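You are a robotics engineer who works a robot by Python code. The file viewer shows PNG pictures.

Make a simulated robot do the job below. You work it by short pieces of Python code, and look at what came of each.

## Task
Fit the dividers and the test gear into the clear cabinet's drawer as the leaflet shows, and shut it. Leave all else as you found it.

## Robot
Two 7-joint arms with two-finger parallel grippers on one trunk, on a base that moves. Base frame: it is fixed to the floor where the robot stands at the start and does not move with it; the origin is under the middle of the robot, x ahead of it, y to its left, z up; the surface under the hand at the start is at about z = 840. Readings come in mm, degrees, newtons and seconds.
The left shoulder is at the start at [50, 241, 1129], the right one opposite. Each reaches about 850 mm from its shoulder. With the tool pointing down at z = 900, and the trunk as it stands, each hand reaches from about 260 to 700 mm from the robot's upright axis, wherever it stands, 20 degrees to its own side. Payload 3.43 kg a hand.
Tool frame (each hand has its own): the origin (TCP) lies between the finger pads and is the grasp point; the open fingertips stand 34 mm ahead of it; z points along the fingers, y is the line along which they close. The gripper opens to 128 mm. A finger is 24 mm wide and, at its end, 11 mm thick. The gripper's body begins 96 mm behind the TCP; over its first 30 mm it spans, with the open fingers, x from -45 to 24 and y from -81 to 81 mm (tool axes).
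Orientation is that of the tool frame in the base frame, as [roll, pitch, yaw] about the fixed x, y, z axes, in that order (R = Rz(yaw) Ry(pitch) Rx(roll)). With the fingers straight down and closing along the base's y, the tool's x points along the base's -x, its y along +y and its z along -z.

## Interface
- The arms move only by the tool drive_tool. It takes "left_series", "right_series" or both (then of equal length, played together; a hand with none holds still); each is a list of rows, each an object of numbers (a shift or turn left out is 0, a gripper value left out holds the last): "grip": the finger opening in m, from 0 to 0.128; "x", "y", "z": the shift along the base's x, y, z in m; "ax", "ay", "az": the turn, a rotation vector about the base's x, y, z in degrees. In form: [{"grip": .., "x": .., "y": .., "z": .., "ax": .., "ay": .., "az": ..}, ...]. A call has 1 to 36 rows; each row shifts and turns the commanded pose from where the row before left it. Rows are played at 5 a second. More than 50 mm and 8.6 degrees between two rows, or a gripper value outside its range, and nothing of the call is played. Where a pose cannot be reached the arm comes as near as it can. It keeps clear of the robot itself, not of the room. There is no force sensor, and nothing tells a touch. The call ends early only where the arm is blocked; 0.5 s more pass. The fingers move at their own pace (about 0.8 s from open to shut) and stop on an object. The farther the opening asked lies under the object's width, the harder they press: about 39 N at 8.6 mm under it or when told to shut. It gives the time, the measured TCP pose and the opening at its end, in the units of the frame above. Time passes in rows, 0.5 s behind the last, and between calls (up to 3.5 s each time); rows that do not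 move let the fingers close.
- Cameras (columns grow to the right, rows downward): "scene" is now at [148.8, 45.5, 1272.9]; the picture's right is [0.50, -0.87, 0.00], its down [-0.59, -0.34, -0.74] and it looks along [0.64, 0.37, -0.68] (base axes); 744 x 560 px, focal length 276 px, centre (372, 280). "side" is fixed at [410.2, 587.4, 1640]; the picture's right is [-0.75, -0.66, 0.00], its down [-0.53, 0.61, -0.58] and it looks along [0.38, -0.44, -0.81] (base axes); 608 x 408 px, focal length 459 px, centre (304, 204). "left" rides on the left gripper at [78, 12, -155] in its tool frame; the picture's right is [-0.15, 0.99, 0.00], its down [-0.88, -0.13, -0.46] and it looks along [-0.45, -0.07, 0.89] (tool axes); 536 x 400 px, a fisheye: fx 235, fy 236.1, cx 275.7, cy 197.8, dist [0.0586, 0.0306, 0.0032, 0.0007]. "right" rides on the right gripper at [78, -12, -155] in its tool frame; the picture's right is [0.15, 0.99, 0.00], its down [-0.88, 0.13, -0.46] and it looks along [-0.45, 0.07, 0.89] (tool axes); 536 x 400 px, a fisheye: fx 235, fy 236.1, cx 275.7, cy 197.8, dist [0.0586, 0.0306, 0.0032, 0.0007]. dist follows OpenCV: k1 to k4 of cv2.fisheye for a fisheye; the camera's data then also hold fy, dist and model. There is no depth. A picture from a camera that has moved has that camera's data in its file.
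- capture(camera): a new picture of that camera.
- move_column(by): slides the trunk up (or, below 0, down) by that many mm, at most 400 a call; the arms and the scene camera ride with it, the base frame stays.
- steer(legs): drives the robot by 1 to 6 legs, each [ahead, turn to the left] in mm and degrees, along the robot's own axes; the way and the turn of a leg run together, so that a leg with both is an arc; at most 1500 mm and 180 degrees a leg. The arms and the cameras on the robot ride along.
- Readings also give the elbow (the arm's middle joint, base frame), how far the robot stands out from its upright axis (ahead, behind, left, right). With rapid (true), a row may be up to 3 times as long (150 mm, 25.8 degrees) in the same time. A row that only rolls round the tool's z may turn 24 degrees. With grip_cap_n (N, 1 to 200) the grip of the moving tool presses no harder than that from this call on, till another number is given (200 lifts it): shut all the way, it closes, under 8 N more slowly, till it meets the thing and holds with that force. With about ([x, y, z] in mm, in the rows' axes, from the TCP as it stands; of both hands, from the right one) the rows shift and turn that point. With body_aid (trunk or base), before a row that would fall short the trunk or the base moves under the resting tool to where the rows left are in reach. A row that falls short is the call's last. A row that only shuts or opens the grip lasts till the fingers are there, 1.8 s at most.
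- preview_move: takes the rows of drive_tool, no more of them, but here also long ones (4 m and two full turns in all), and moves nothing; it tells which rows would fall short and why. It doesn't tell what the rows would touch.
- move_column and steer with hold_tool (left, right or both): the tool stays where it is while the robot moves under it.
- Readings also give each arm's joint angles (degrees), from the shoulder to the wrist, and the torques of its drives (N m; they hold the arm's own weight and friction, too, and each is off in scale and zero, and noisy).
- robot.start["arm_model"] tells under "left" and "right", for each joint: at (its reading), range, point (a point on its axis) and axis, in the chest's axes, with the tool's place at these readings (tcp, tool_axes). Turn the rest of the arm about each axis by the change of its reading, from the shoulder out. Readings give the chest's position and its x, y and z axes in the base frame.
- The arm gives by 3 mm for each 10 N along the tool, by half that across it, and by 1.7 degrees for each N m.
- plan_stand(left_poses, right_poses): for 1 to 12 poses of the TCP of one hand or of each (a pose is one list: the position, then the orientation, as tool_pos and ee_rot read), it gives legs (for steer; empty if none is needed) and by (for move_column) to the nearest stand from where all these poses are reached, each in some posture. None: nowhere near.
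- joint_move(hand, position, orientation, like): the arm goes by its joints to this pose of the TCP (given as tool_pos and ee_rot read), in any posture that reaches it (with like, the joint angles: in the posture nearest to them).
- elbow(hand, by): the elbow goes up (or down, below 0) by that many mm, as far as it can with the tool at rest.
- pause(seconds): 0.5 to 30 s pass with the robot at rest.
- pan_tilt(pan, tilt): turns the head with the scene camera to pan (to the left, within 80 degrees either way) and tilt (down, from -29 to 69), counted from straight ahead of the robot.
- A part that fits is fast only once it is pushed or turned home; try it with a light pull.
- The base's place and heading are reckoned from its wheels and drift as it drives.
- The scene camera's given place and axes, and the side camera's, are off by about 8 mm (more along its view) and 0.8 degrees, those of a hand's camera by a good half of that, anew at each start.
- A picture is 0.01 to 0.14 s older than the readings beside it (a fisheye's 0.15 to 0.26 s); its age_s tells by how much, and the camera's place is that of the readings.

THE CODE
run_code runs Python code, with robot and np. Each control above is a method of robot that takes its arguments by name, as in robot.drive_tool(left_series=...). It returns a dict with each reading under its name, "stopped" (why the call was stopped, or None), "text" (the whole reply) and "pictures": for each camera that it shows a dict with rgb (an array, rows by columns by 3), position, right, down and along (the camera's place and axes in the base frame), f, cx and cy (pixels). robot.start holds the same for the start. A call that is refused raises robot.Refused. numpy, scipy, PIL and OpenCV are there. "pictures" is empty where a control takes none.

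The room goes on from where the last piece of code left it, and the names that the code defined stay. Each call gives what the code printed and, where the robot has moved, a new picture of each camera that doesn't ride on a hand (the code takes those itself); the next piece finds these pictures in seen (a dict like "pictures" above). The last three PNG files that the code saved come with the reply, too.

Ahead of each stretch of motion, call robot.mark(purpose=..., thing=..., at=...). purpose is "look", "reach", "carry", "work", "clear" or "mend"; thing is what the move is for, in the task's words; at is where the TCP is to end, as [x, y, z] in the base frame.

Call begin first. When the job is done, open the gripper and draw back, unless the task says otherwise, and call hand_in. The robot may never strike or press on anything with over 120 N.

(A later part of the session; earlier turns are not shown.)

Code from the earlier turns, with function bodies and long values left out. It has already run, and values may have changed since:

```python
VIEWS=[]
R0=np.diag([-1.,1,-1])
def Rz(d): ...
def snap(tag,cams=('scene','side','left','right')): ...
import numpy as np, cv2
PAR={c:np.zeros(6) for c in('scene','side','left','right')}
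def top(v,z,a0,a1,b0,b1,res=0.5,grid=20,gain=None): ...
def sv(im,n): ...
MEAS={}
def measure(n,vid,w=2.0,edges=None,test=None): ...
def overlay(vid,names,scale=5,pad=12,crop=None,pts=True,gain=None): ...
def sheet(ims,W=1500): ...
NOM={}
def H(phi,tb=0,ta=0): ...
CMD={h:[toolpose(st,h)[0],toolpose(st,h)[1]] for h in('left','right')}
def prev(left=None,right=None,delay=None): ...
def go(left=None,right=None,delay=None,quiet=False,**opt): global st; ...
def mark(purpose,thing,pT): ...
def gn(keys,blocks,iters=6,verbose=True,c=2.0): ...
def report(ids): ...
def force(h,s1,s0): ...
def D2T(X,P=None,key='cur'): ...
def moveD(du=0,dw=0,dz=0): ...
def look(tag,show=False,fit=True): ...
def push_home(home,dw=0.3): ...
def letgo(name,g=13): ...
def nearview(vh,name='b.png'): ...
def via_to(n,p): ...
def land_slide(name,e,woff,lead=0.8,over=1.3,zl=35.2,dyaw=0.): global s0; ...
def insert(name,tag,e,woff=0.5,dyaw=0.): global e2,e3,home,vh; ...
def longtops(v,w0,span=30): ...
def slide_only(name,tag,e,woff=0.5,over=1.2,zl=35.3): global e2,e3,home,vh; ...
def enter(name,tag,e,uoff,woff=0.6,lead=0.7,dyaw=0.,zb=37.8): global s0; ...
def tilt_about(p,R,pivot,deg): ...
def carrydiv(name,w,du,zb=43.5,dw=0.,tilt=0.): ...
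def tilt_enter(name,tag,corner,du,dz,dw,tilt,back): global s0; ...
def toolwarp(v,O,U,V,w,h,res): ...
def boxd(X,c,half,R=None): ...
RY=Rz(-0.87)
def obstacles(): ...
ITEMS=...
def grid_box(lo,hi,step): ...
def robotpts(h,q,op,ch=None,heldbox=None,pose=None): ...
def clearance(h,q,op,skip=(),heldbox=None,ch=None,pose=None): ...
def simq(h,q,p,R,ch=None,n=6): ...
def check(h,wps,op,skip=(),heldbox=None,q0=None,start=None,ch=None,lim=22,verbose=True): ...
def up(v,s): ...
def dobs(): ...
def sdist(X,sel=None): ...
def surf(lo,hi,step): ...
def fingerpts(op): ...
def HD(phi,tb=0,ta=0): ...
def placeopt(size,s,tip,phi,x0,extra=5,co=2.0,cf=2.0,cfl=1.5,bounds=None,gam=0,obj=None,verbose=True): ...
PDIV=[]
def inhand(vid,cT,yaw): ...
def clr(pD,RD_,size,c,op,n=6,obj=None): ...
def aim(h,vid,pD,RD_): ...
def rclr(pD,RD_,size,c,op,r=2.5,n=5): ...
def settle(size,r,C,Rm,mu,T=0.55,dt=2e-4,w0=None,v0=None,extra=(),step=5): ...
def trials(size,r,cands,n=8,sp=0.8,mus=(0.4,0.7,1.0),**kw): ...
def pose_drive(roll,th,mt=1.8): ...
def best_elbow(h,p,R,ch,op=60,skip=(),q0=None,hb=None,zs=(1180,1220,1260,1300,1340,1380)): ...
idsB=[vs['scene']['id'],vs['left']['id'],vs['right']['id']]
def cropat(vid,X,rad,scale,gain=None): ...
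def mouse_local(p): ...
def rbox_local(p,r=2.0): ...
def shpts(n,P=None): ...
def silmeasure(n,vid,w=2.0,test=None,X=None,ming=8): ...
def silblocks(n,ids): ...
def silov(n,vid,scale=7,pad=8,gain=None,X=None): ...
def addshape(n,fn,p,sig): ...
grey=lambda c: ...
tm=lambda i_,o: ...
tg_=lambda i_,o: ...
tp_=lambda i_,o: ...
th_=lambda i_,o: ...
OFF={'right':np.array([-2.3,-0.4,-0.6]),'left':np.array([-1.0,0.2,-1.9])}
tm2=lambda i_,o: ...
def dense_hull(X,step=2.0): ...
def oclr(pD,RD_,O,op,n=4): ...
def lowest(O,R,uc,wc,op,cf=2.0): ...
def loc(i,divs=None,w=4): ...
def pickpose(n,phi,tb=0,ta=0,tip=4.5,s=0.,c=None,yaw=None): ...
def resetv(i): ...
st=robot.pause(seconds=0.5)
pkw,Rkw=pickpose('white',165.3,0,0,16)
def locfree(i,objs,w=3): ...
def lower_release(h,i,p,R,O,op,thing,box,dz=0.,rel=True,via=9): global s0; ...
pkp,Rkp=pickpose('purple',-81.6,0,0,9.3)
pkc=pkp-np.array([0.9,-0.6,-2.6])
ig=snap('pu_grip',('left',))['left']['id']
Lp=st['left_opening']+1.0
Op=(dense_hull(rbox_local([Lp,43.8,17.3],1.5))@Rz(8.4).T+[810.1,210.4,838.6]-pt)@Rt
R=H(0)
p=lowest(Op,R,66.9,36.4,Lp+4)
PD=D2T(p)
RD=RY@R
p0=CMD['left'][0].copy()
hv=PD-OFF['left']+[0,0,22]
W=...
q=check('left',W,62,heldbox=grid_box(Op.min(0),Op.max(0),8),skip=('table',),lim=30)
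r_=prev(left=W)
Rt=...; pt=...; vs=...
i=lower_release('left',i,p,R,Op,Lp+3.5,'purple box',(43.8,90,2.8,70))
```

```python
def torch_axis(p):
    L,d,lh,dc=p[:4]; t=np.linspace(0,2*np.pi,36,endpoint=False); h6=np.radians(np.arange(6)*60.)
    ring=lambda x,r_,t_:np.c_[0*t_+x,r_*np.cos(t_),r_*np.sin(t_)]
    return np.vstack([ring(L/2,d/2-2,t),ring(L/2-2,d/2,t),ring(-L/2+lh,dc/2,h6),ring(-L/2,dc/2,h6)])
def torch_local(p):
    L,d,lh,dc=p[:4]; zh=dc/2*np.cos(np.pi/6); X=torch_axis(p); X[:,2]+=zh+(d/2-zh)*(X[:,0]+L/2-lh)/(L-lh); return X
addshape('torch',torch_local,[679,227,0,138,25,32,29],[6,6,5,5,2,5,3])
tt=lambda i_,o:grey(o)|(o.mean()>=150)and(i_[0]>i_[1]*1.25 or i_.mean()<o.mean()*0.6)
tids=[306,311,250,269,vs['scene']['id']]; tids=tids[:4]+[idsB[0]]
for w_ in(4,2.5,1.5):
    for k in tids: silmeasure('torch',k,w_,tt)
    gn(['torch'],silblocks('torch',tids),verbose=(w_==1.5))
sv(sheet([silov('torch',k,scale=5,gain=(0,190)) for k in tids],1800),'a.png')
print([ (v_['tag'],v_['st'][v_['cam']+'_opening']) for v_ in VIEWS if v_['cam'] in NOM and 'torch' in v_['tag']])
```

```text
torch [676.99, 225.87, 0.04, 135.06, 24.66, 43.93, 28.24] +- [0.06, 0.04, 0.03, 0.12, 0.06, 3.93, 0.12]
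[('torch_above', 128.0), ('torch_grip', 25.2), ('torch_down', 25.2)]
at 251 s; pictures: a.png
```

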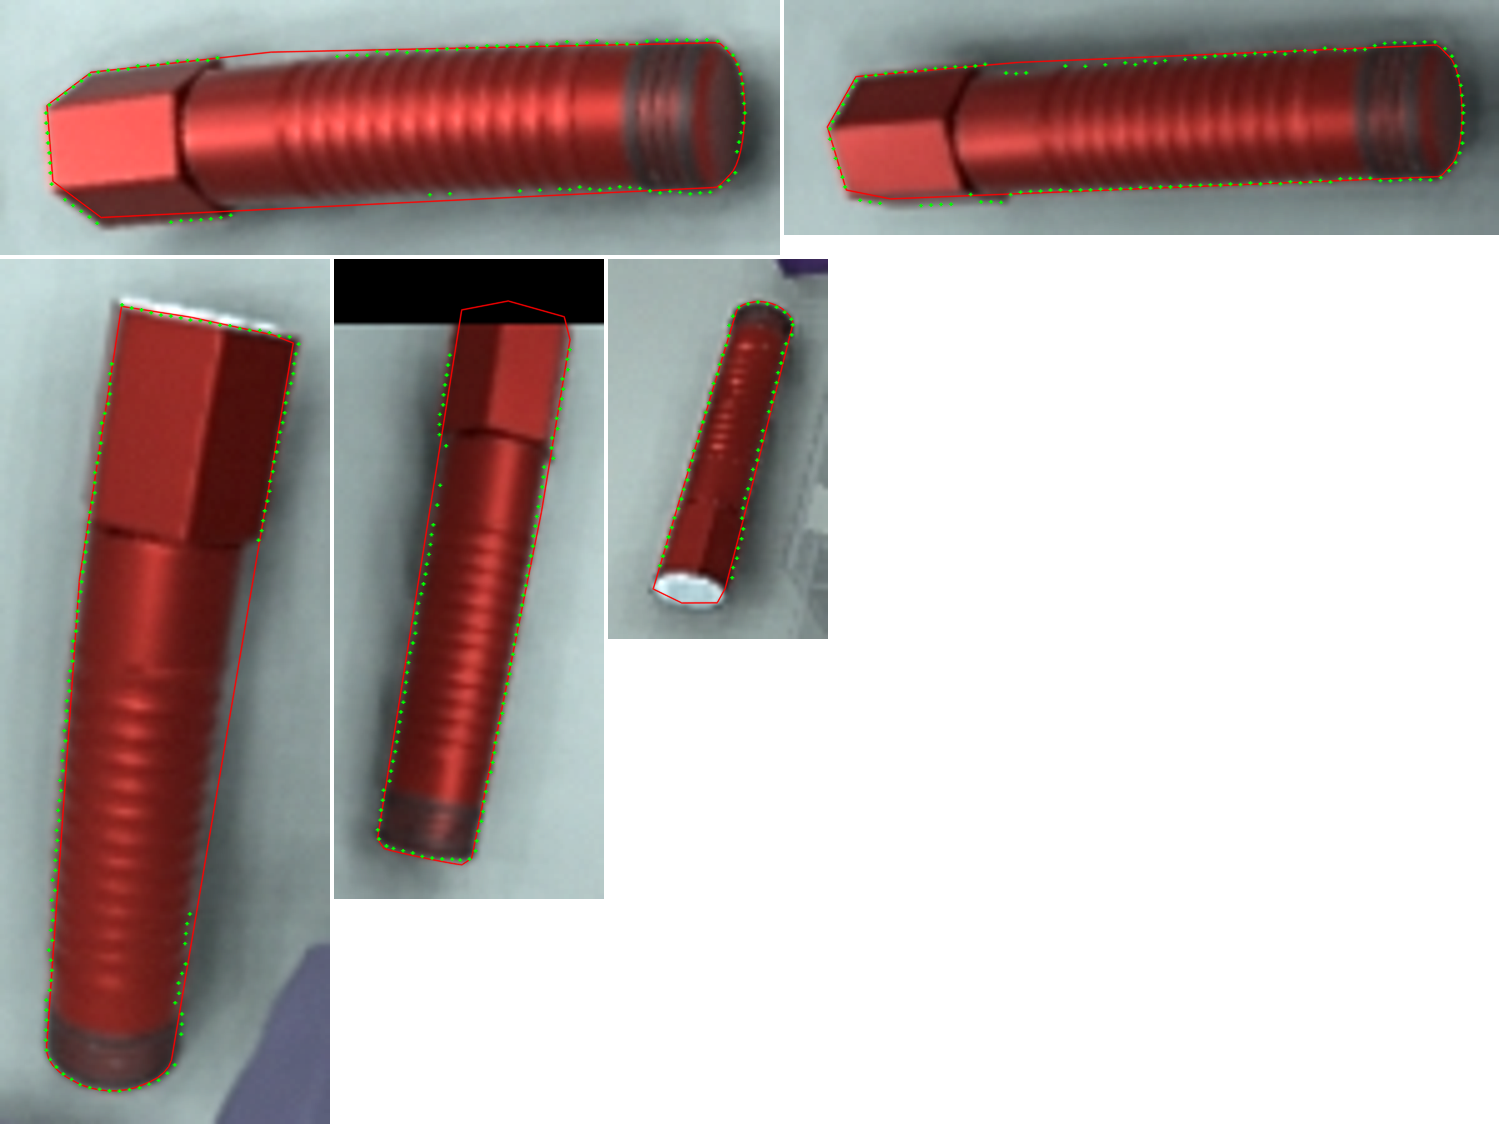

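```python
ITEMS['torch']=((676.3,225.9),(136.5,30,26),0)
pkt,Rkt=pickpose('torch',-180,0,0,8,42); print(pkt)
tpar=[136.5,25.2,33,30]
def torch_pts(p,R):
    Xa=torch_local(tpar); body=Xa[:72]; t=np.linspace(0,2*np.pi,36,endpoint=False)
    X=np.vstack([dense_hull(np.vstack([body,np.c_[0*t-68.25+33,12.6*np.cos(t),13+12.6*np.sin(t)]]),3),dense_hull(Xa[72:],1.5)])
    return (X+[676.3,225.9,838.6]-p)@R
Ot=torch_pts(pkt,Rkt); ct=(np.array([676.3,225.9,851.4])-pkt)@Rkt
for tb in(30,36,40,44):
    for ta in(0,12):
        R=H(-90,tb,ta); p=lowest(Ot,R,19,73.3,29.5); Q=p+Ot@R.T
        print(tb,ta,np.round(p,1),'centre',np.round(p+R@ct,1),'low',round(Q[:,2].min(),1),'plan',np.round(Q.min(0)[:2],1),np.round(Q.max(0)[:2],1),oclr(p,R,Ot,29.5,2))
cands=[]
for ta in(8,13,17):
    R=H(-90,40,ta); p=lowest(Ot,R,19,73.3,29.5); cands.append((p+R@ct,H(-90,0,ta)))
bad,tilt=trials([136.5,26,26],1.5,cands,n=4,T=0.35,step=7); print(bad,np.round(tilt.max(2),1))
OFF['left']=np.array([0.5,-0.3,-2.4]); p0=CMD['left'][0].copy()
W=[dict(p=p0+[2,1,32],v=32),dict(p=p0+[25,25,66],R=H(-16),r=10,g=42),dict(p=[690,215,990],R=H(-140),r=15),dict(p=pkt-OFF['left']+[0,0,70],R=H(-172),r=6),dict(p=pkt-OFF['left']+[0,0,32],R=Rkt,v=25),dict(n=2)]
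q=check('left',W,68,skip=('table',),lim=35); r_=prev(left=W)
```

```text
[718.3 225.9 880.6]
30 0 [ 33.5 115.3  90.8] centre [18.9 73.3 65.5] low 50.6 plan [6. 5.] [ 32.  141.6] ([('left', 3.6), ('front', 6.0)], [('f:front', 2.0), ('f:L1', 8.7), ('f:rib', 11.7)])
30 12 [ 33.5 109.6  92.8] centre [18.9 73.8 59.3] low 30.7 plan [6.  3.8] [ 32.  142.8] ([('left', 2.4), ('L1', 5.9)], [('f:front', 2.1), ('f:L1', 9.2), ('f:rib', 12.2)])
36 0 [ 36.  115.3  86.8] centre [18.9 73.3 63.1] low 48.4 plan [5.3 5. ] [ 32.7 141.5] ([('left', 3.6), ('front', 5.3)], [('f:front', 2.0), ('f:L1', 4.6), ('f:rib', 7.4)])
36 12 [ 36.  109.9  88.8] centre [18.9 73.8 56.9] low 28.4 plan [5.3 3.8] [ 32.7 142.8] ([('left', 2.4), ('rib', 5.1)], [('f:front', 2.0), ('f:L1', 5.1), ('f:rib', 7.9)])
40 0 [ 37.6 115.3  84. ] centre [18.8 73.3 61.6] low 47.0 plan [4.9 5. ] [ 33.1 141.6] ([('left', 3.6), ('front', 4.9)], [('f:front', 2.1), ('f:L1', 3.3), ('f:rib', 4.8)])
40 12 [ 37.6 110.2  86. ] centre [18.8 73.7 55.4] low 27.0 plan [4.9 3.9] [ 33.1 142.7] ([('left', 2.4), ('rib', 4.9)], [('f:front', 2.0), ('f:L1', 3.6), ('f:rib', 5.3)])
44 0 [ 39.1 115.3  80.8] centre [18.8 73.3 59.7] low 45.3 plan [4.5 5. ] [ 33.5 141.6] ([('left', 3.6), ('front', 4.5)], [('f:front', 2.0), ('f:L1', 2.3), ('f:rib', 2.7)])
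44 12 [ 39.1 110.4  83. ] centre [18.8 73.7 53.7] low 25.5 plan [4.5 3.9] [ 33.5 142.7] ([('left', 2.4), ('rib', 4.5)], [('f:front', 2.1), ('f:L1', 2.7), ('f:rib', 3.3)])
[[1 0 0]
 [0 0 1]
 [1 0 3]] [[17.1  0.   0. ]
 [ 0.   0.   7.7]
 [14.   0.   9.5]]
left 28 rows; ik err 0.0 q [92, 41, -106, 88, 92, -76, -133] elbow [ 505.  426. 1223.] 
    [('finger', 'O2', 12.0, 0), ('finger', 'O0', 12.5, 0), ('finger', 'torch', 17.5, 25), ('finger', 'L2', 17.5, 0), ('finger', 'L1', 19.4, 0), ('finger', 'Y0', 21.9, 0), ('finger', 'rack', 25.2, 12), ('finger', 'cabinet', 27.3, 25), ('finger', 'O-1', 28.8, 0), ('finger', 'T-1', 32.9, 0)]
28 rows: every row is in reach
at 251 s; pictures: scene, side
```

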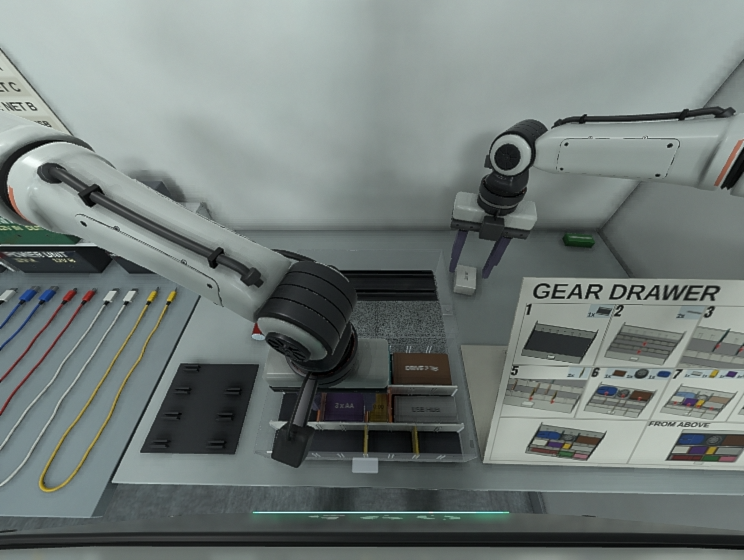

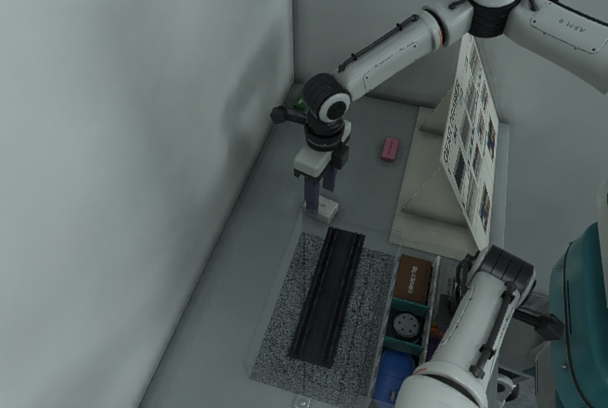

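```python
mark('reach','torch',pkt-OFF['left']); go(left=W)
vs=snap('to_hover',('left','right')); it_=vs['left']['id']; iw=vs['right']['id']
tw=lambda i_,o:i_.mean()>o.mean()*1.15
measure('white',iw,3); measure('white',282,3); print(len(MEAS[('white',iw)]))
pt,Rt=locfree(iw,('white',))
sv(np.array(up(vs['left'],2.5)),'a.png'); sv(overlay(iw,['white'],scale=7),'b.png')
```

```text
left cmd [717.8 226.2 915. ] err [ 2.4  2.2 -1.8] [ 0.1  0.1 -0.1] open 42.5 q [91, 40, -105, 87, 92, -76, -134] elb [ 503.  423. 1220.] tq [10.41, -0.31, 6.8, 0.11, -0.18, -0.01, 0.13]
3
318 to_hover [ 747.8 -206.1  912.1] -read [-1.3 -1.6 -3.2] -camread [-3.  -1.4 -3.6] rot-read [ 0.04 -0.14 -0.05]
true-cmd [-0.5 -0.5 -3.5] [ 0.14 -0.16  0.15]
at 257 s; pictures: scene, side, a.png, b.png
```

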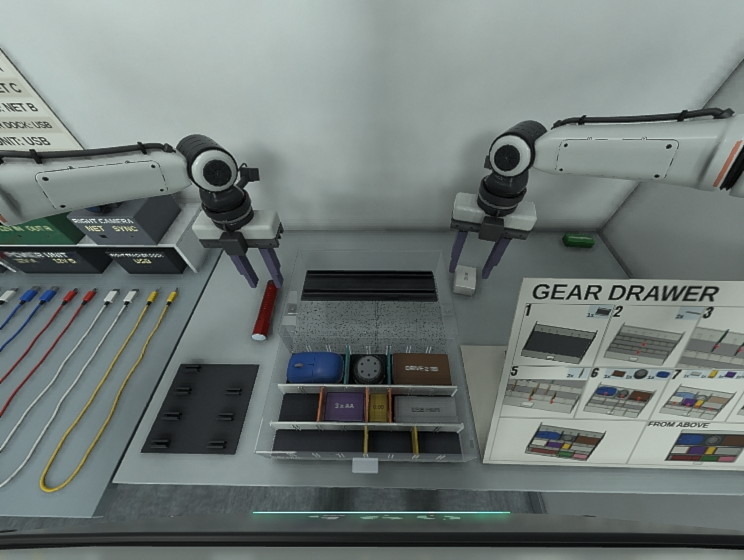

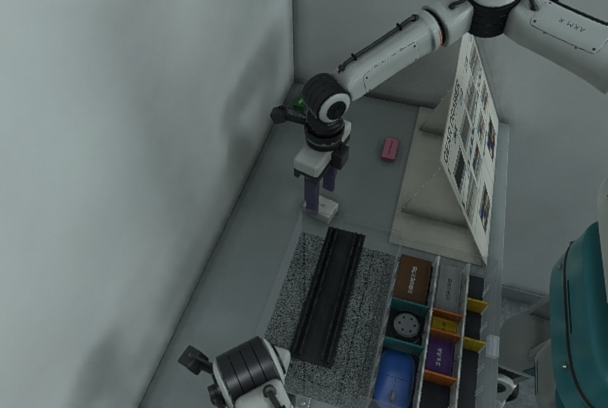

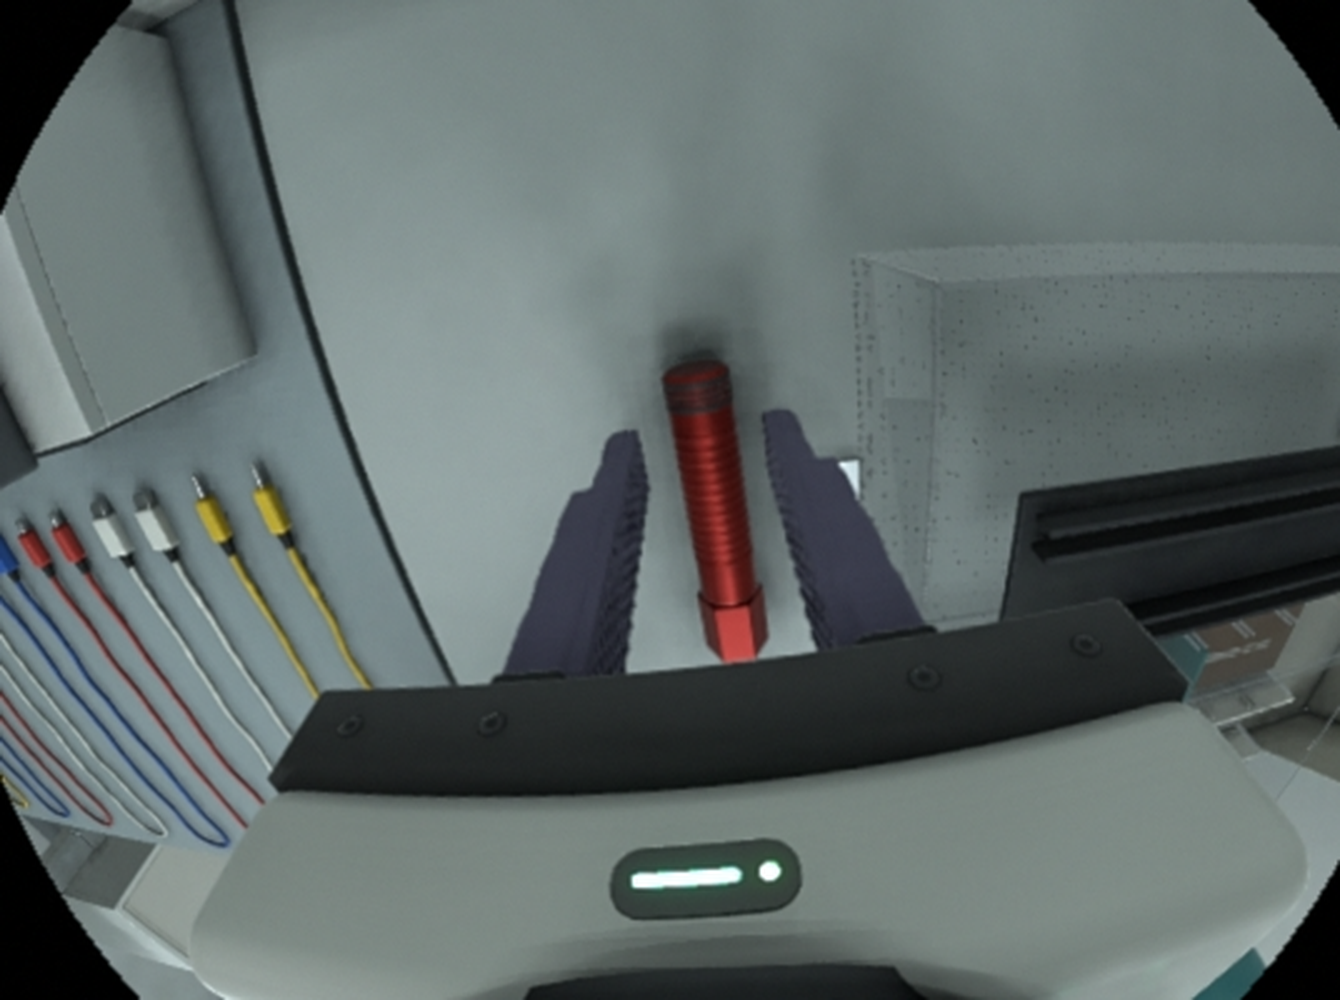

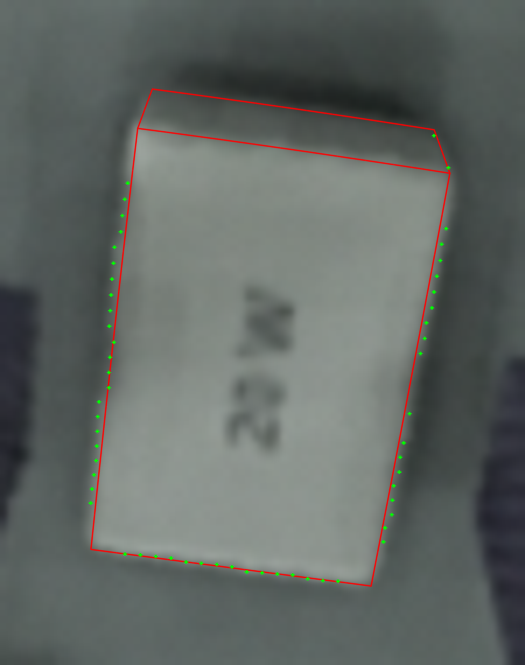

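```python
pkc=pkw-np.array([-0.5,-0.5,-1.3]); mark('reach','white charger',pkc)
go(right=[dict(p=pkc+[0,0,9],v=20),dict(p=pkc,v=10),dict(n=1)])
go(right=[dict(g=30)],grip_cap_n=30)
ig=snap('wh_grip',('right',))['right']['id']; Ww=st['right_opening']+0.3
PAR['white'][3:6]=[62.2,Ww-0.6,24.5]; pt,Rt=locfree(ig,('white',),w=2.5)
Ow=(dense_hull(rbox_local([63,Ww,24.5],2))@Rz(-14.7).T+[747.1,-205.4,838.6]-pt)@Rt; Ow[:,1]-=(Ow[:,1].max()+Ow[:,1].min())/2; print(Ow.min(0),Ow.max(0))
R=H(90); p=lowest(Ow,R,66.9,109.7,Ww+4); PD=D2T(p); RD=RY@R; p0=CMD['right'][0].copy(); OFF['right']=np.array([-0.5,-1.0,0.5]); hv=PD-OFF['right']+[0,0,26]
W=[dict(p=p0+[0,0,30],v=30),dict(p=p0+[-6,4,95],R=H(158),r=10),dict(p=[690,-130,1010],R=H(140),r=10),dict(p=[530,80,1005],R=RD,r=15),dict(p=hv+[4,-3,22],r=6),dict(p=hv,v=22),dict(n=2)]
ITEMS.pop('white'); q=check('right',W,42,heldbox=grid_box(Ow.min(0),Ow.max(0),8),skip=('table',),lim=30); r_=prev(right=W)
if 'every row' in r_['text'] and 39<st['right_opening']<45:
    mark('carry','white charger',PD-OFF['right']); go(right=W)
    vs=snap('wh_over',('right','scene','side')); i=vs['right']['id']; pt,Rt=loc(i,w=3)
    sv(overlay(i,PDIV+['L1n','L2o'],scale=3,crop=(60,0,500,300)),'a.png')
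    sv(sheet([silov('x',vs[c_]['id'],scale=s_,pad=14,gain=(0,200),X=pt+Ow@Rt.T) for c_,s_ in(('right',7),('scene',10))],1800),'b.png')
```

```text
right cmd [ 747.6 -204.9  889.9] err [-0.1  2.4 -1.8] [ 0.1  -0.03  0.2 ] open 58.1 q [93, 31, -113, 78, 97, -70, -121] elb [ 531. -388. 1226.] tq [19.58, 0.94, 6.03, 0.87, -0.38, 0.08, -0.15]
right cmd [ 747.6 -204.9  889.9] err [ 0.   2.4 -1.7] [ 0.07 -0.12  0.2 ] open 42.2 q [93, 31, -113, 78, 97, -70, -121] elb [ 531. -388. 1226.] tq [18.93, 0.99, 5.95, 0.6, -0.31, 0.23, -0.19]
319 wh_grip [ 747.1 -205.6  887.7] -read [-0.5 -3.1 -0.5] -camread [-1.5 -2.3 -1.7] rot-read [-0.1  -0.13 -0.08]
true-cmd [-0.5 -0.7 -2.2] [-0.03 -0.25  0.12]
[-31.81736038 -21.31696043  24.4517124 ] [31.35147163 21.31696043 49.23089946]
right 19 rows; ik err 0.0 q [109, -15, -109, 99, 107, -64, 18] elbow [ 538. -145. 1311.] 
    [('held', 'dleft', 2.8, 16), ('held', 'L2', 13.2, 16), ('held', 'O2', 13.4, 16), ('held', 'L1', 13.5, 16), ('held', 'rack', 18.0, 4), ('held', 'cabinet', 18.0, 3), ('finger', 'cabinet', 19.5, 0), ('finger', 'dleft', 23.4, 16), ('finger', 'L1', 27.8, 16), ('finger', 'L2', 27.8, 16)]
19 rows: every row is in reach
right cmd [477.4 121.8 949. ] err [0.2 3.2 0.5] [ 0.3  -0.4   0.37] open 42.2 q [109, -15, -109, 98, 106, -65, 18] elb [ 538. -145. 1308.] tq [13.82, 4.29, 5.91, 0.05, -0.28, 0.16, -0.22]
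320 wh_over [477.4 122.1 949.3] -read [-0.2 -2.9 -0.2] -camread [-0.3 -1.  -0.9] rot-read [-0.05  0.04 -0.01]
true-cmd [0.  0.3 0.2] [ 0.24 -0.36  0.36]
at 263 s; pictures: scene, side, a.png, b.png
```

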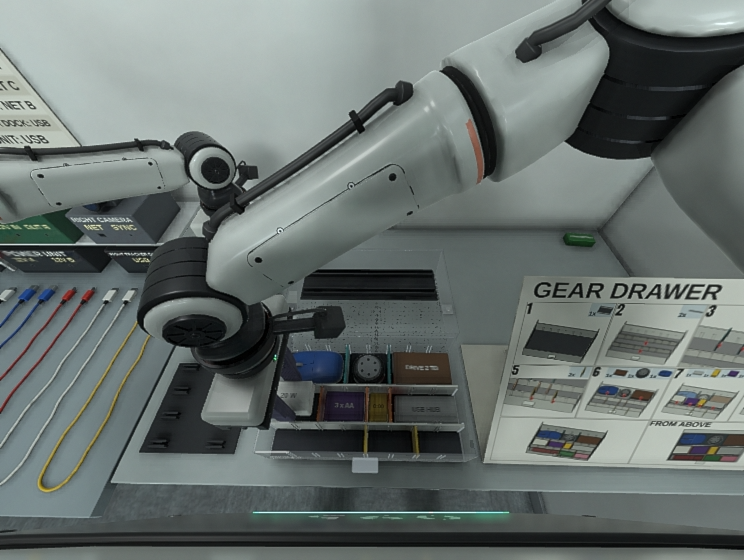

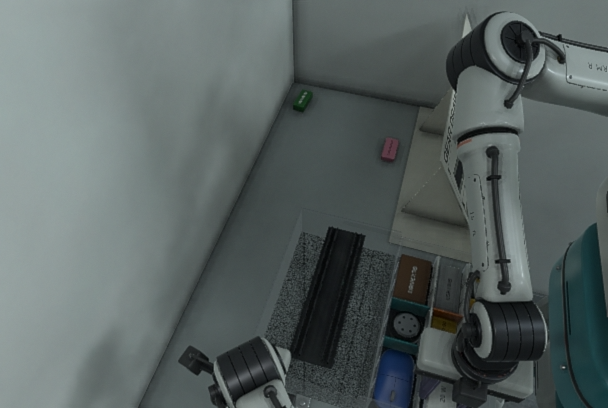

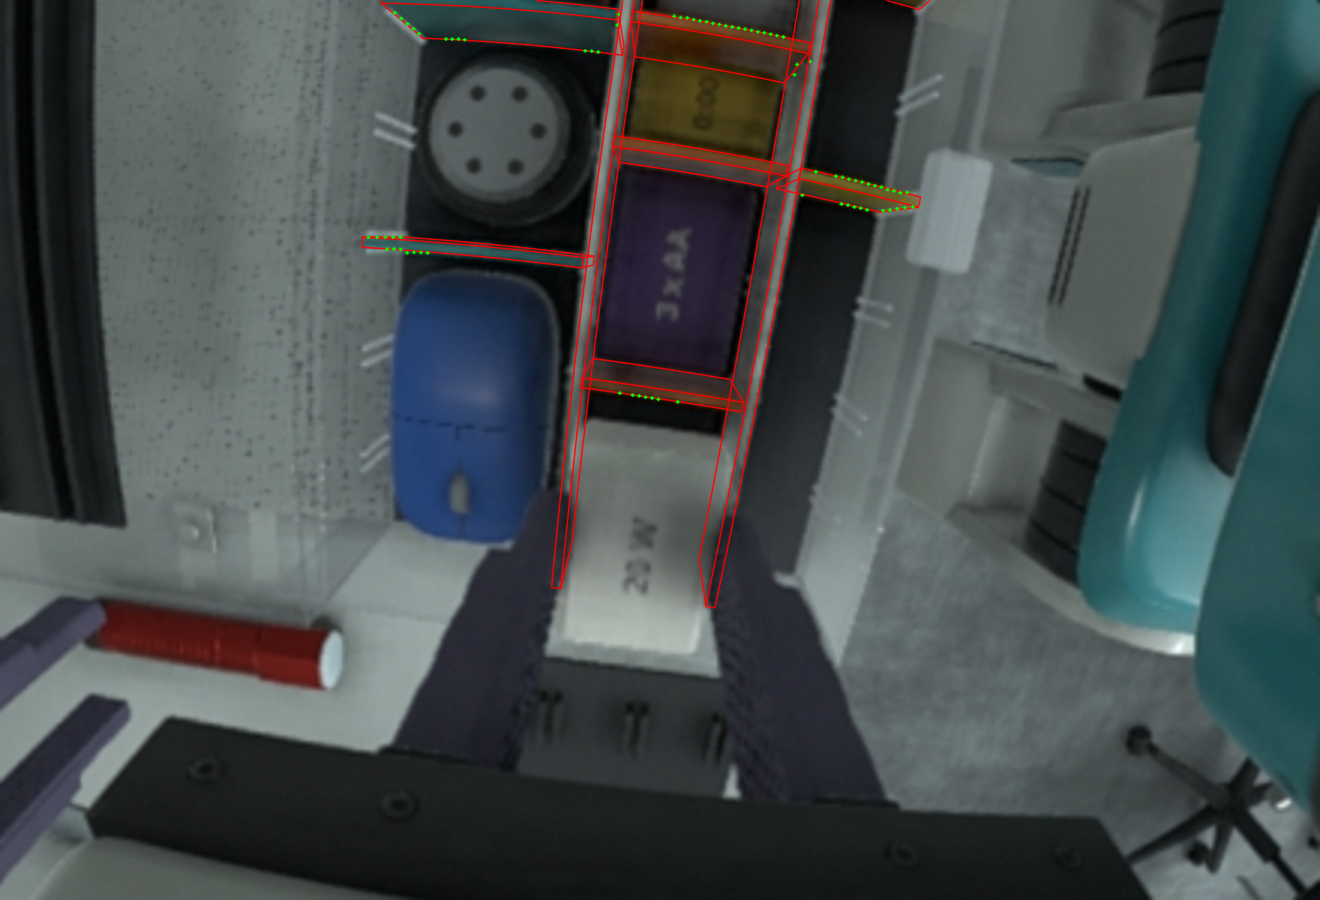

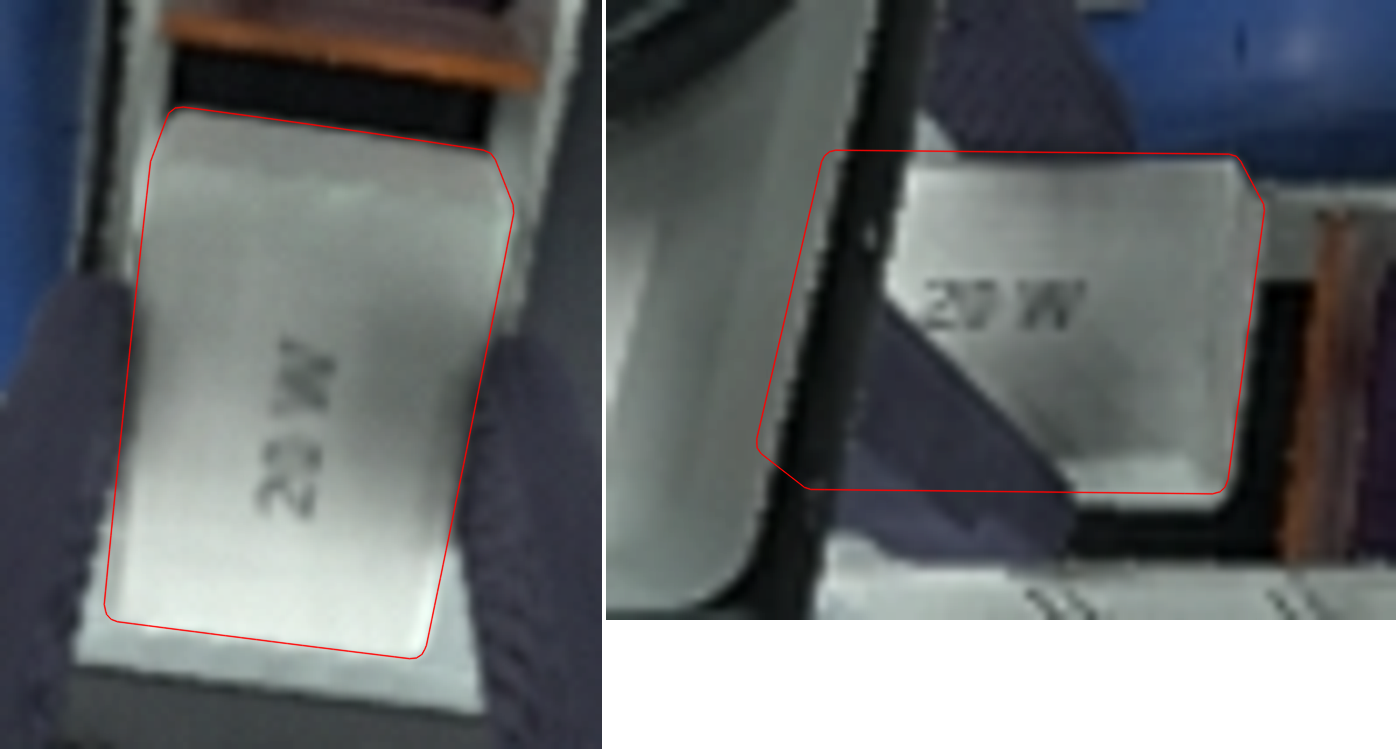

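```python
i=lower_release('right',i,p,R,Ow,Ww+4,'white charger',(44,89.8,76,143.3))
```

```text
right cmd [476.9 120.4 923.3] err [0.3 2.9 0.6] [-0.06 -0.25  0.03] open 42.2 q [108, -17, -112, 98, 105, -62, 18] elb [ 540. -138. 1294.] tq [12.83, 3.4, 5.07, 0.5, -0.19, 0.17, -0.22]
force [-0.4 -0.1 -3.6]
323 white charger_low [476.6 120.7 924.6] -read [-0.6 -2.6  0.7] -camread [-1.  -2.2 -0.1] rot-read [0.04 0.05 0.1 ]
true-cmd [-0.2  0.3  1.3] [-0.02 -0.2   0.13]
true-target [-0.2 -0.1  1.1] ([('rib', 2.2), ('rib', 2.9), ('rib', 3.3), ('O2', 3.6)], [('f:L2', 3.2), ('f:L1', 3.3), ('f:rib', 6.3)])
plan [45.1 77.9 28.2] [ 88.  141.1  52.8]
right cmd [476.9 120.4 923.3] err [0.4 3.2 0.7] [-0.06 -0.35 -0.07] open 47.0 q [108, -17, -112, 98, 105, -62, 18] elb [ 540. -138. 1294.] tq [11.88, 3.3, 4.79, 0.36, -0.22, 0.2, -0.21]
released
at 265 s; pictures: scene, side, a.png
```

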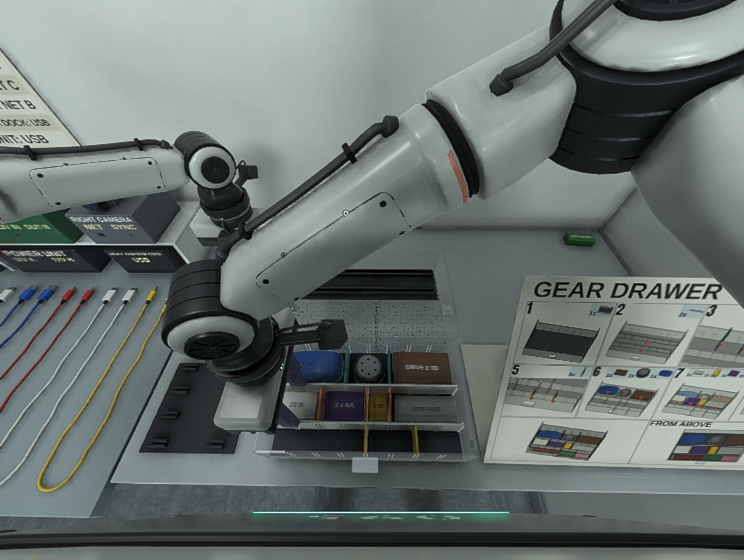

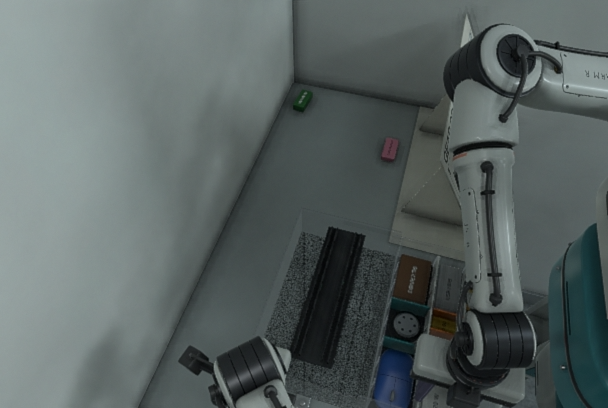

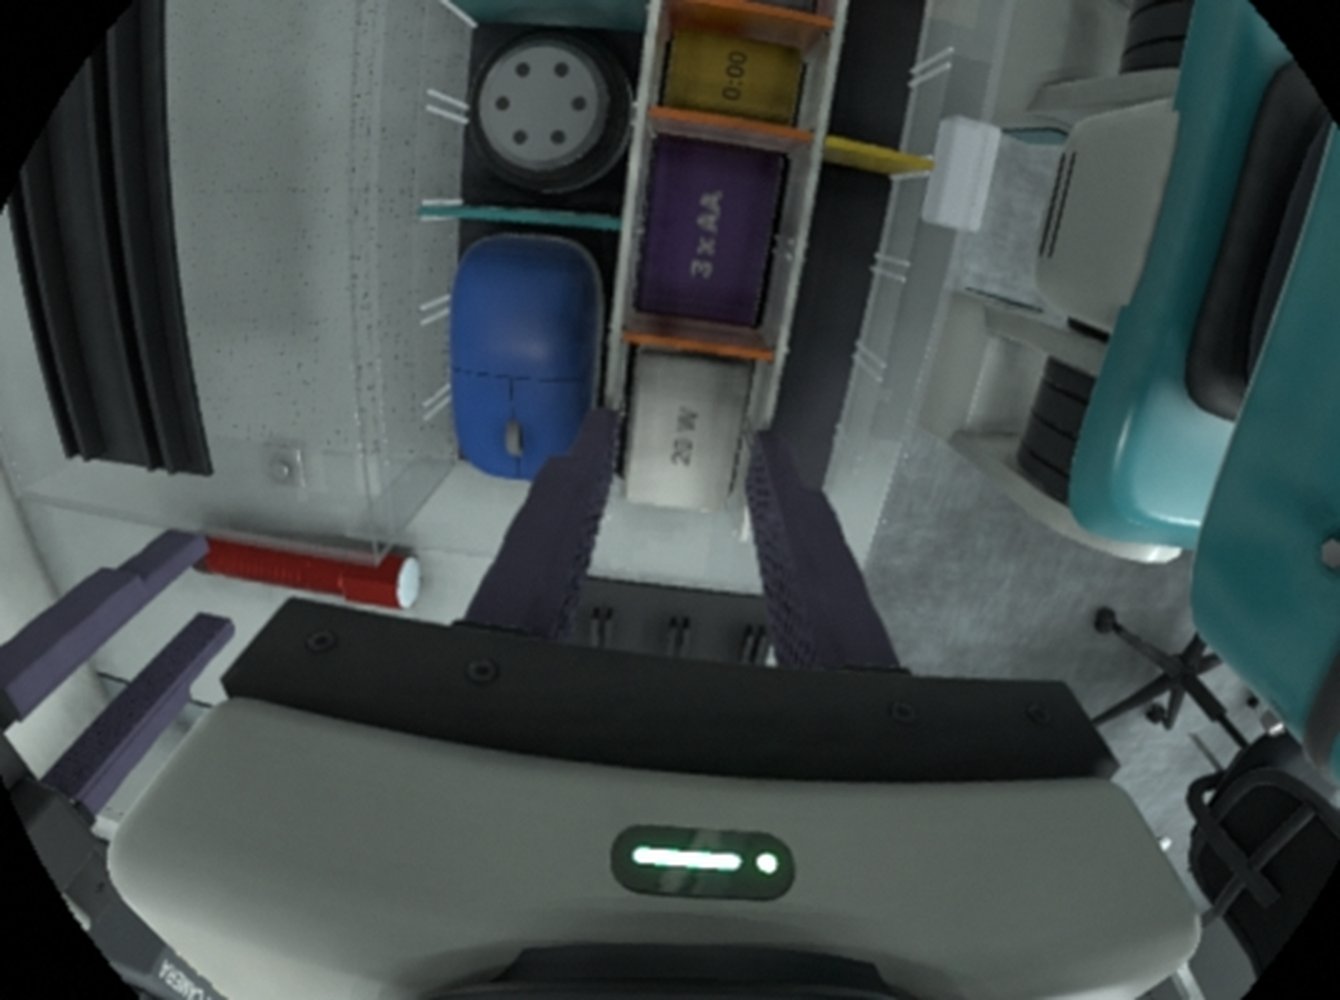

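```python
ITEMS['pink']=((633.5,-415.1),(29,63.5,13),0)
p0=CMD['right'][0].copy(); OFF['right']=np.array([-0.7,0,-1.8])
for tb in(16,20,24):
    pkk,Rkk=pickpose('pink',0,tb,0,2.3+11.5*np.sin(np.radians(tb)),0.5); hp=pkk-OFF['right']-34*Rkk[:,2]
    W=[dict(p=p0+[1,-2,34],v=34),dict(p=p0+[22,-30,72],R=H(80,2),r=10,g=78),dict(p=[680,-200,1010],R=H(20,tb*.7),r=20),dict(p=[690,-385,985],R=Rkk,r=15),dict(p=hp,v=35),dict(n=2)]
    print('tb',tb); q=check('right',W,47,skip=('table',),lim=45); q=check('right',[dict(p=pkk)],78,skip=('table','pink'),lim=45,q0=q,start=(hp,Rkk))
    Ok=(dense_hull(rbox_local([29,63.5,13],1.5))+[633.5,-415.1,838.6]-pkk)@Rkk
    for ta in(-20,-22,-24):
        R=H(0,tb-2,ta); p=lowest(Ok,R,19,-109.2,67.5); Q=p+Ok@R.T
        print('   ',ta,np.round(p,1),'low',round(Q[:,2].min(),1),'mid',round((Q[:,2].min()+Q[:,2].max())/2,1),np.round(Q.min(0)[:2],1),np.round(Q.max(0)[:2],1),oclr(p,R,Ok,67.5,2))
```

```text
tb 16
right 22 rows; ik err 0.0 q [109, 52, -135, 79, 114, -79, 16] elbow [ 454. -480. 1268.] 
    [('finger', 'L2', 10.3, 0), ('finger', 'L1', 10.6, 0), ('finger', 'dleft', 24.4, 0), ('finger', 'O2', 24.4, 0), ('finger', 'pink', 25.7, 19), ('finger', 'rack', 29.8, 8), ('finger', 'dfront', 32.3, 0), ('finger', 'cabinet', 40.0, 5), ('cam', 'leaflet', 41.0, 19), ('elbow', 'rightwall', 44.6, 19)]
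right 1 rows; ik err 0.0 q [105, 52, -136, 80, 113, -74, 17] elbow [ 456. -481. 1254.] 
    [('fore', 'leaflet', 38.5, 0), ('cam', 'leaflet', 40.0, 0), ('elbow', 'rightwall', 43.6, 0)]
    -20 [ 26.8 -98.3  91.2] low 44.3 mid 61.2 [   4.3 -141. ] [ 33.7 -77.4] ([('right', 4.2), ('front', 4.3)], [('f:right', 2.2), ('f:Y-2', 3.2), ('f:front', 7.4)])
    -22 [ 26.8 -97.2  91.2] low 43.8 mid 61.6 [   4.3 -140.8] [ 33.7 -77.6] ([('front', 4.3), ('right', 4.4)], [('f:Y-2', 2.1), ('f:right', 3.8), ('f:front', 7.4)])
    -24 [ 26.8 -96.2  92.5] low 44.5 mid 63.3 [   4.3 -140.5] [ 33.7 -77.9] ([('front', 4.3), ('right', 5.2)], [('f:Y-2', 2.0), ('f:right', 6.5), ('f:front', 7.4)])
tb 20
right 22 rows; ik err 0.0 q [106, 48, -135, 72, 117, -83, 13] elbow [ 471. -466. 1261.] 
    [('finger', 'L2', 10.3, 0), ('finger', 'L1', 10.6, 0), ('finger', 'dleft', 24.4, 0), ('finger', 'O2', 24.4, 0), ('finger', 'pink', 25.6, 19), ('finger', 'rack', 29.0, 8), ('finger', 'dfront', 32.3, 0), ('finger', 'cabinet', 39.6, 5)]
right 1 rows; ik err 0.0 q [102, 49, -135, 74, 116, -78, 14] elbow [ 470. -469. 1249.] 
    [('fore', 'leaflet', 41.3, 0)]
    -20 [ 29.  -98.2  91.2] low 44.2 mid 61.1 [   4.3 -141. ] [ 33.7 -77.4] ([('right', 4.2), ('front', 4.3)], [('f:right', 2.1), ('f:Y-2', 3.0), ('f:front', 7.6)])
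    -22 [ 29.  -97.2  91.5] low 43.9 mid 61.8 [   4.3 -140.8] [ 33.7 -77.6] ([('front', 4.3), ('right', 4.4)], [('f:Y-2', 2.2), ('f:right', 3.9), ('f:front', 7.6)])
    -24 [ 29.  -96.2  92.8] low 44.7 mid 63.5 [   4.3 -140.5] [ 33.7 -77.9] ([('front', 4.3), ('right', 5.2)], [('f:Y-2', 2.2), ('f:right', 6.7), ('f:front', 7.6)])
tb 24
right 22 rows; ik err 0.0 q [102, 44, -134, 65, 120, -87, 10] elbow [ 487. -451. 1253.] 
    [('finger', 'L2', 10.3, 0), ('finger', 'L1', 10.6, 0), ('finger', 'dleft', 24.4, 0), ('finger', 'O2', 24.4, 0), ('finger', 'pink', 25.5, 19), ('finger', 'rack', 28.2, 8), ('finger', 'dfront', 32.3, 0), ('finger', 'cabinet', 39.2, 5)]
right 1 rows; ik err 0.0 q [100, 46, -135, 68, 119, -82, 11] elbow [ 484. -456. 1241.] 
    [('fore', 'leaflet', 43.3, 0)]
    -20 [ 31.2 -98.3  91.2] low 44.3 mid 61.2 [   4.3 -141. ] [ 33.7 -77.4] ([('right', 4.2), ('front', 4.3)], [('f:right', 2.1), ('f:Y-2', 3.1), ('f:front', 7.8)])
    -22 [ 31.2 -97.2  91.2] low 43.7 mid 61.6 [   4.3 -140.8] [ 33.7 -77.6] ([('front', 4.3), ('right', 4.4)], [('f:Y-2', 2.0), ('f:right', 3.7), ('f:front', 7.8)])
    -24 [ 31.2 -96.2  92.8] low 44.8 mid 63.5 [   4.3 -140.5] [ 33.7 -77.9] ([('front', 4.3), ('right', 5.2)], [('f:Y-2', 2.2), ('f:right', 6.7), ('f:front', 7.8)])
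at 265 s; pictures: none, as the robot has not moved
```

```python
tb=19; pkk,Rkk=pickpose('pink',0,tb,0,2.3+11.5*np.sin(np.radians(tb)),0.5); hp=pkk-OFF['right']-34*Rkk[:,2]
W=[dict(p=p0+[1,-2,34],v=34),dict(p=p0+[22,-30,72],R=H(80,2),r=10,g=78),dict(p=[680,-200,1010],R=H(20,tb*.7),r=20),dict(p=[690,-385,985],R=Rkk,r=15)]
W2=[dict(p=hp,v=35),dict(n=2)]
r_=prev(right=W+W2)
Ok=(dense_hull(rbox_local([29,63.5,13],1.5))+[633.5,-415.1,838.6]-pkk)@Rkk; ck=(np.array([633.5,-415.1,845.1])-pkk)@Rkk; cands=[]
for wc in(-109.7,-108.7):
    R=H(0,tb,-20.5); p=lowest(Ok,R,19,wc,67.5); cands.append((p+R@ck,R@Rkk.T@R0))
bad,tilt=trials([29,63.5,13],1.5,cands,n=8,T=0.4,step=5,sp=0.6); print(bad,np.round(tilt.max(2),1))
if 'every row' in r_['text']:
    mark('reach','pink card reader',pkk-OFF['right']); go(right=W+W2)
    vs=snap('pk_hover',('right',)); i=vs['right']['id']; report([i])
    sv(np.array(up(vs['right'],2.5)),'a.png'); sv(top(VIEWS[i],851.6,605,665,-460,-370,res=0.1,grid=10,gain=(20,190)),'b.png')
```

```text
22 rows: every row is in reach
[[0 0 0]
 [0 0 1]] [[ 0.   0.   0. ]
 [ 0.   0.  20.4]]
right cmd [ 655.8 -415.1  910.7] err [ 1.3  3.  -0. ] [-0.   0.   0.3] open 78.1 q [99, 52, -122, 74, 108, -87, 16] elb [ 460. -478. 1239.] tq [16.78, -0.14, 5.2, 0.54, -0.27, -0.25, -0.14]
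325 pk_hover [ 654.5 -414.   910.9] -read [-2.6 -1.9  0.2] -camread [-1.7 -2.  -0.2] rot-read [ 0.02  0.08 -0.04]
at 270 s; pictures: scene, side, a.png, b.png
```

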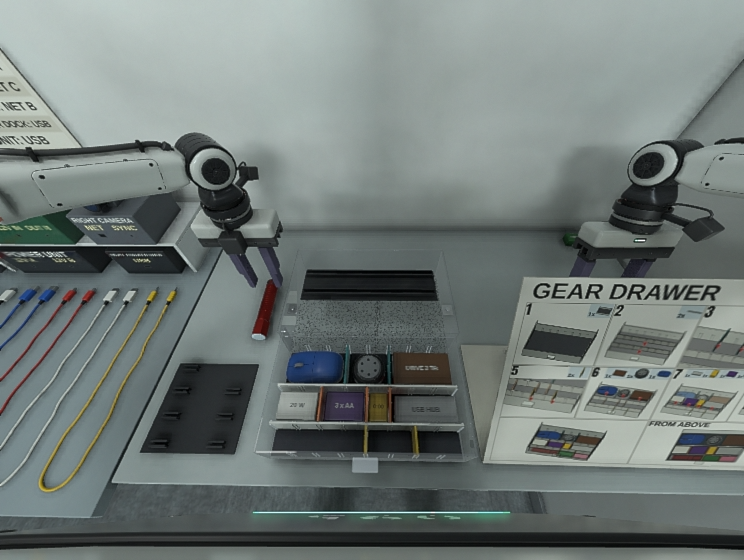

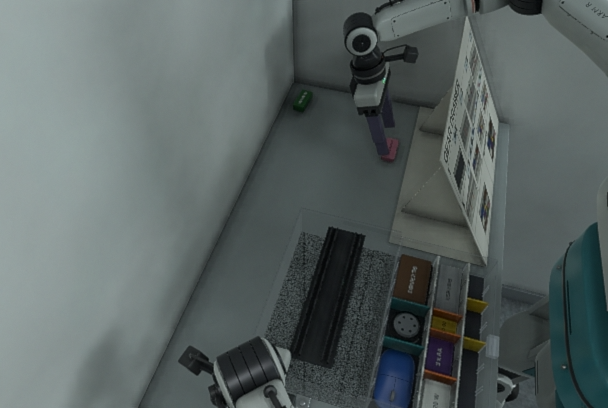

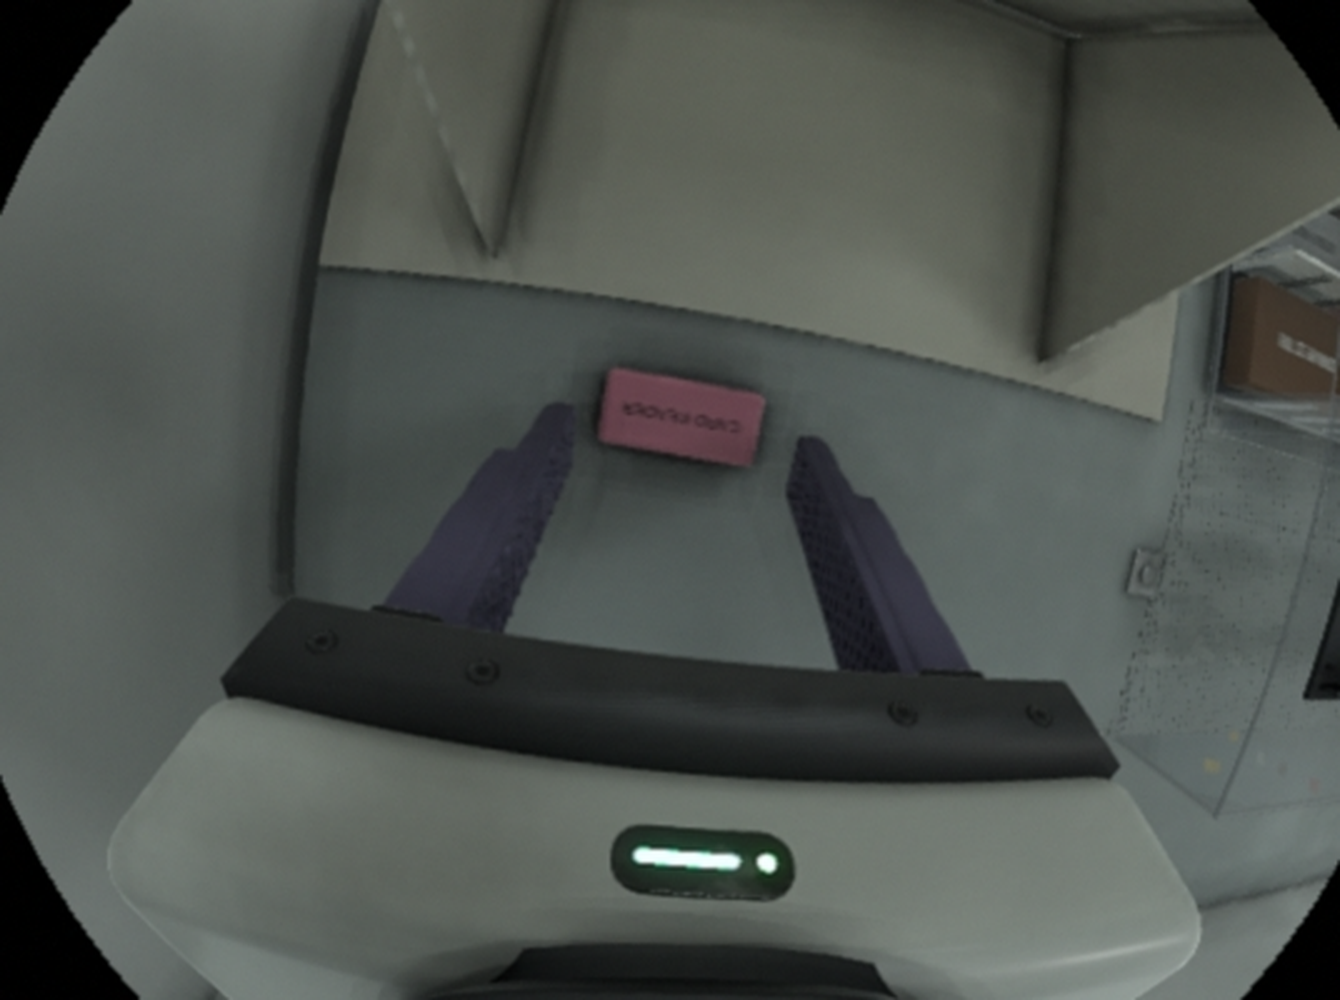

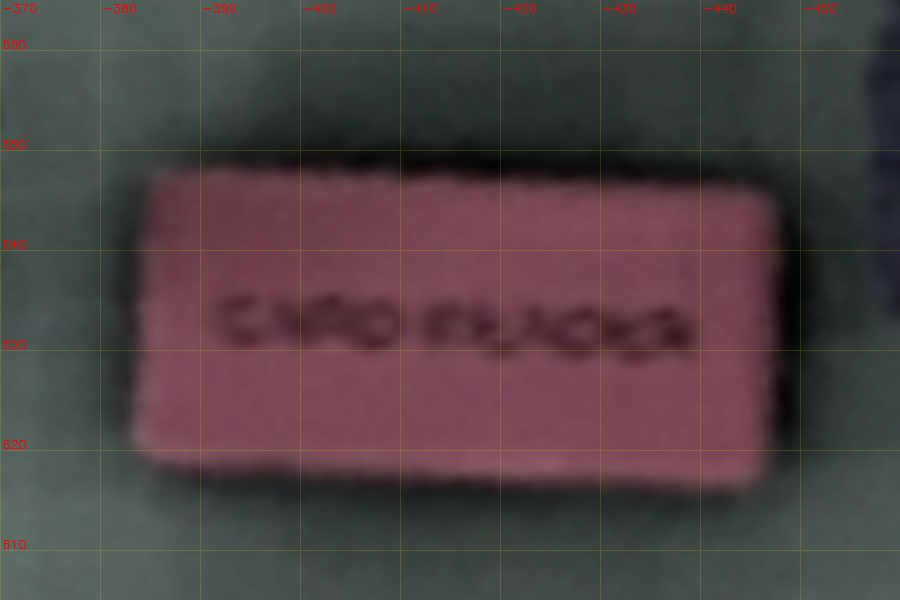

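```python
ITEMS['pink']=((632.6,-415.5),(30,63.7,13),-1.9)
pkk,Rkk=pickpose('pink',-1.9,tb,0,2.4+11.5*np.sin(np.radians(tb)),0.5); pkc=pkk-np.array([-1.3,1.1,-1.2]); Rc=Rz(-0.3)@Rkk; s0=st
W=[dict(p=pkc-12*Rkk[:,2],R=Rc,v=25),dict(p=pkc,v=12),dict(n=2)]
q=check('right',W,78,skip=('table',),lim=45)
go(right=W); print('force',np.round(force('right',st,s0),1))
v0=snap('pk_pre',('right',))['right']['id']
go(right=[dict(g=52)],grip_cap_n=25)
vs=snap('pk_grip',('right','side')); ig=vs['right']['id']; report([v0,ig])
sv(np.vstack([top(VIEWS[k],851.6,605,665,-470,-360,res=0.1,grid=10,gain=(20,190)) for k in(v0,ig)]),'b.png')
```

```text
right 4 rows; ik err 0.0 q [96, 54, -122, 75, 108, -82, 18] elbow [ 456. -483. 1227.] 
    [('finger', 'pink', 6.1, 1), ('fore', 'leaflet', 27.3, 2), ('elbow', 'rightwall', 41.7, 2)]
right cmd [ 644.5 -417.   878.1] err [ 0.2  2.1 -0.1] [ 0.19 -0.01  0.13] open 78.1 q [95, 54, -122, 75, 107, -83, 18] elb [ 457. -486. 1226.] tq [16.43, 0.29, 5.12, 0.74, -0.24, -0.39, -0.23]
force [-0.6  0.1 -0.1  0.  -0.   0.1]
right cmd [ 644.5 -417.   878.1] err [0.3 2.1 0. ] [-0.  -0.1  0.2] open 63.1 q [95, 54, -122, 75, 107, -83, 18] elb [ 457. -486. 1226.] tq [15.88, 0.11, 5.16, 0.5, -0.18, -0.36, -0.2]
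326 pk_pre [ 641.9 -417.1  878.4] -read [-2.7 -2.2  0.4] -camread [-1.6 -1.7 -0.4] rot-read [-0.11 -0.    0.06]
327 pk_grip [ 642.  -417.1  878.5] -read [-2.7 -2.2  0.4] -camread [-1.5 -1.7 -0.4] rot-read [-0.    0.03  0.03]
at 272 s; pictures: scene, side, b.png
```

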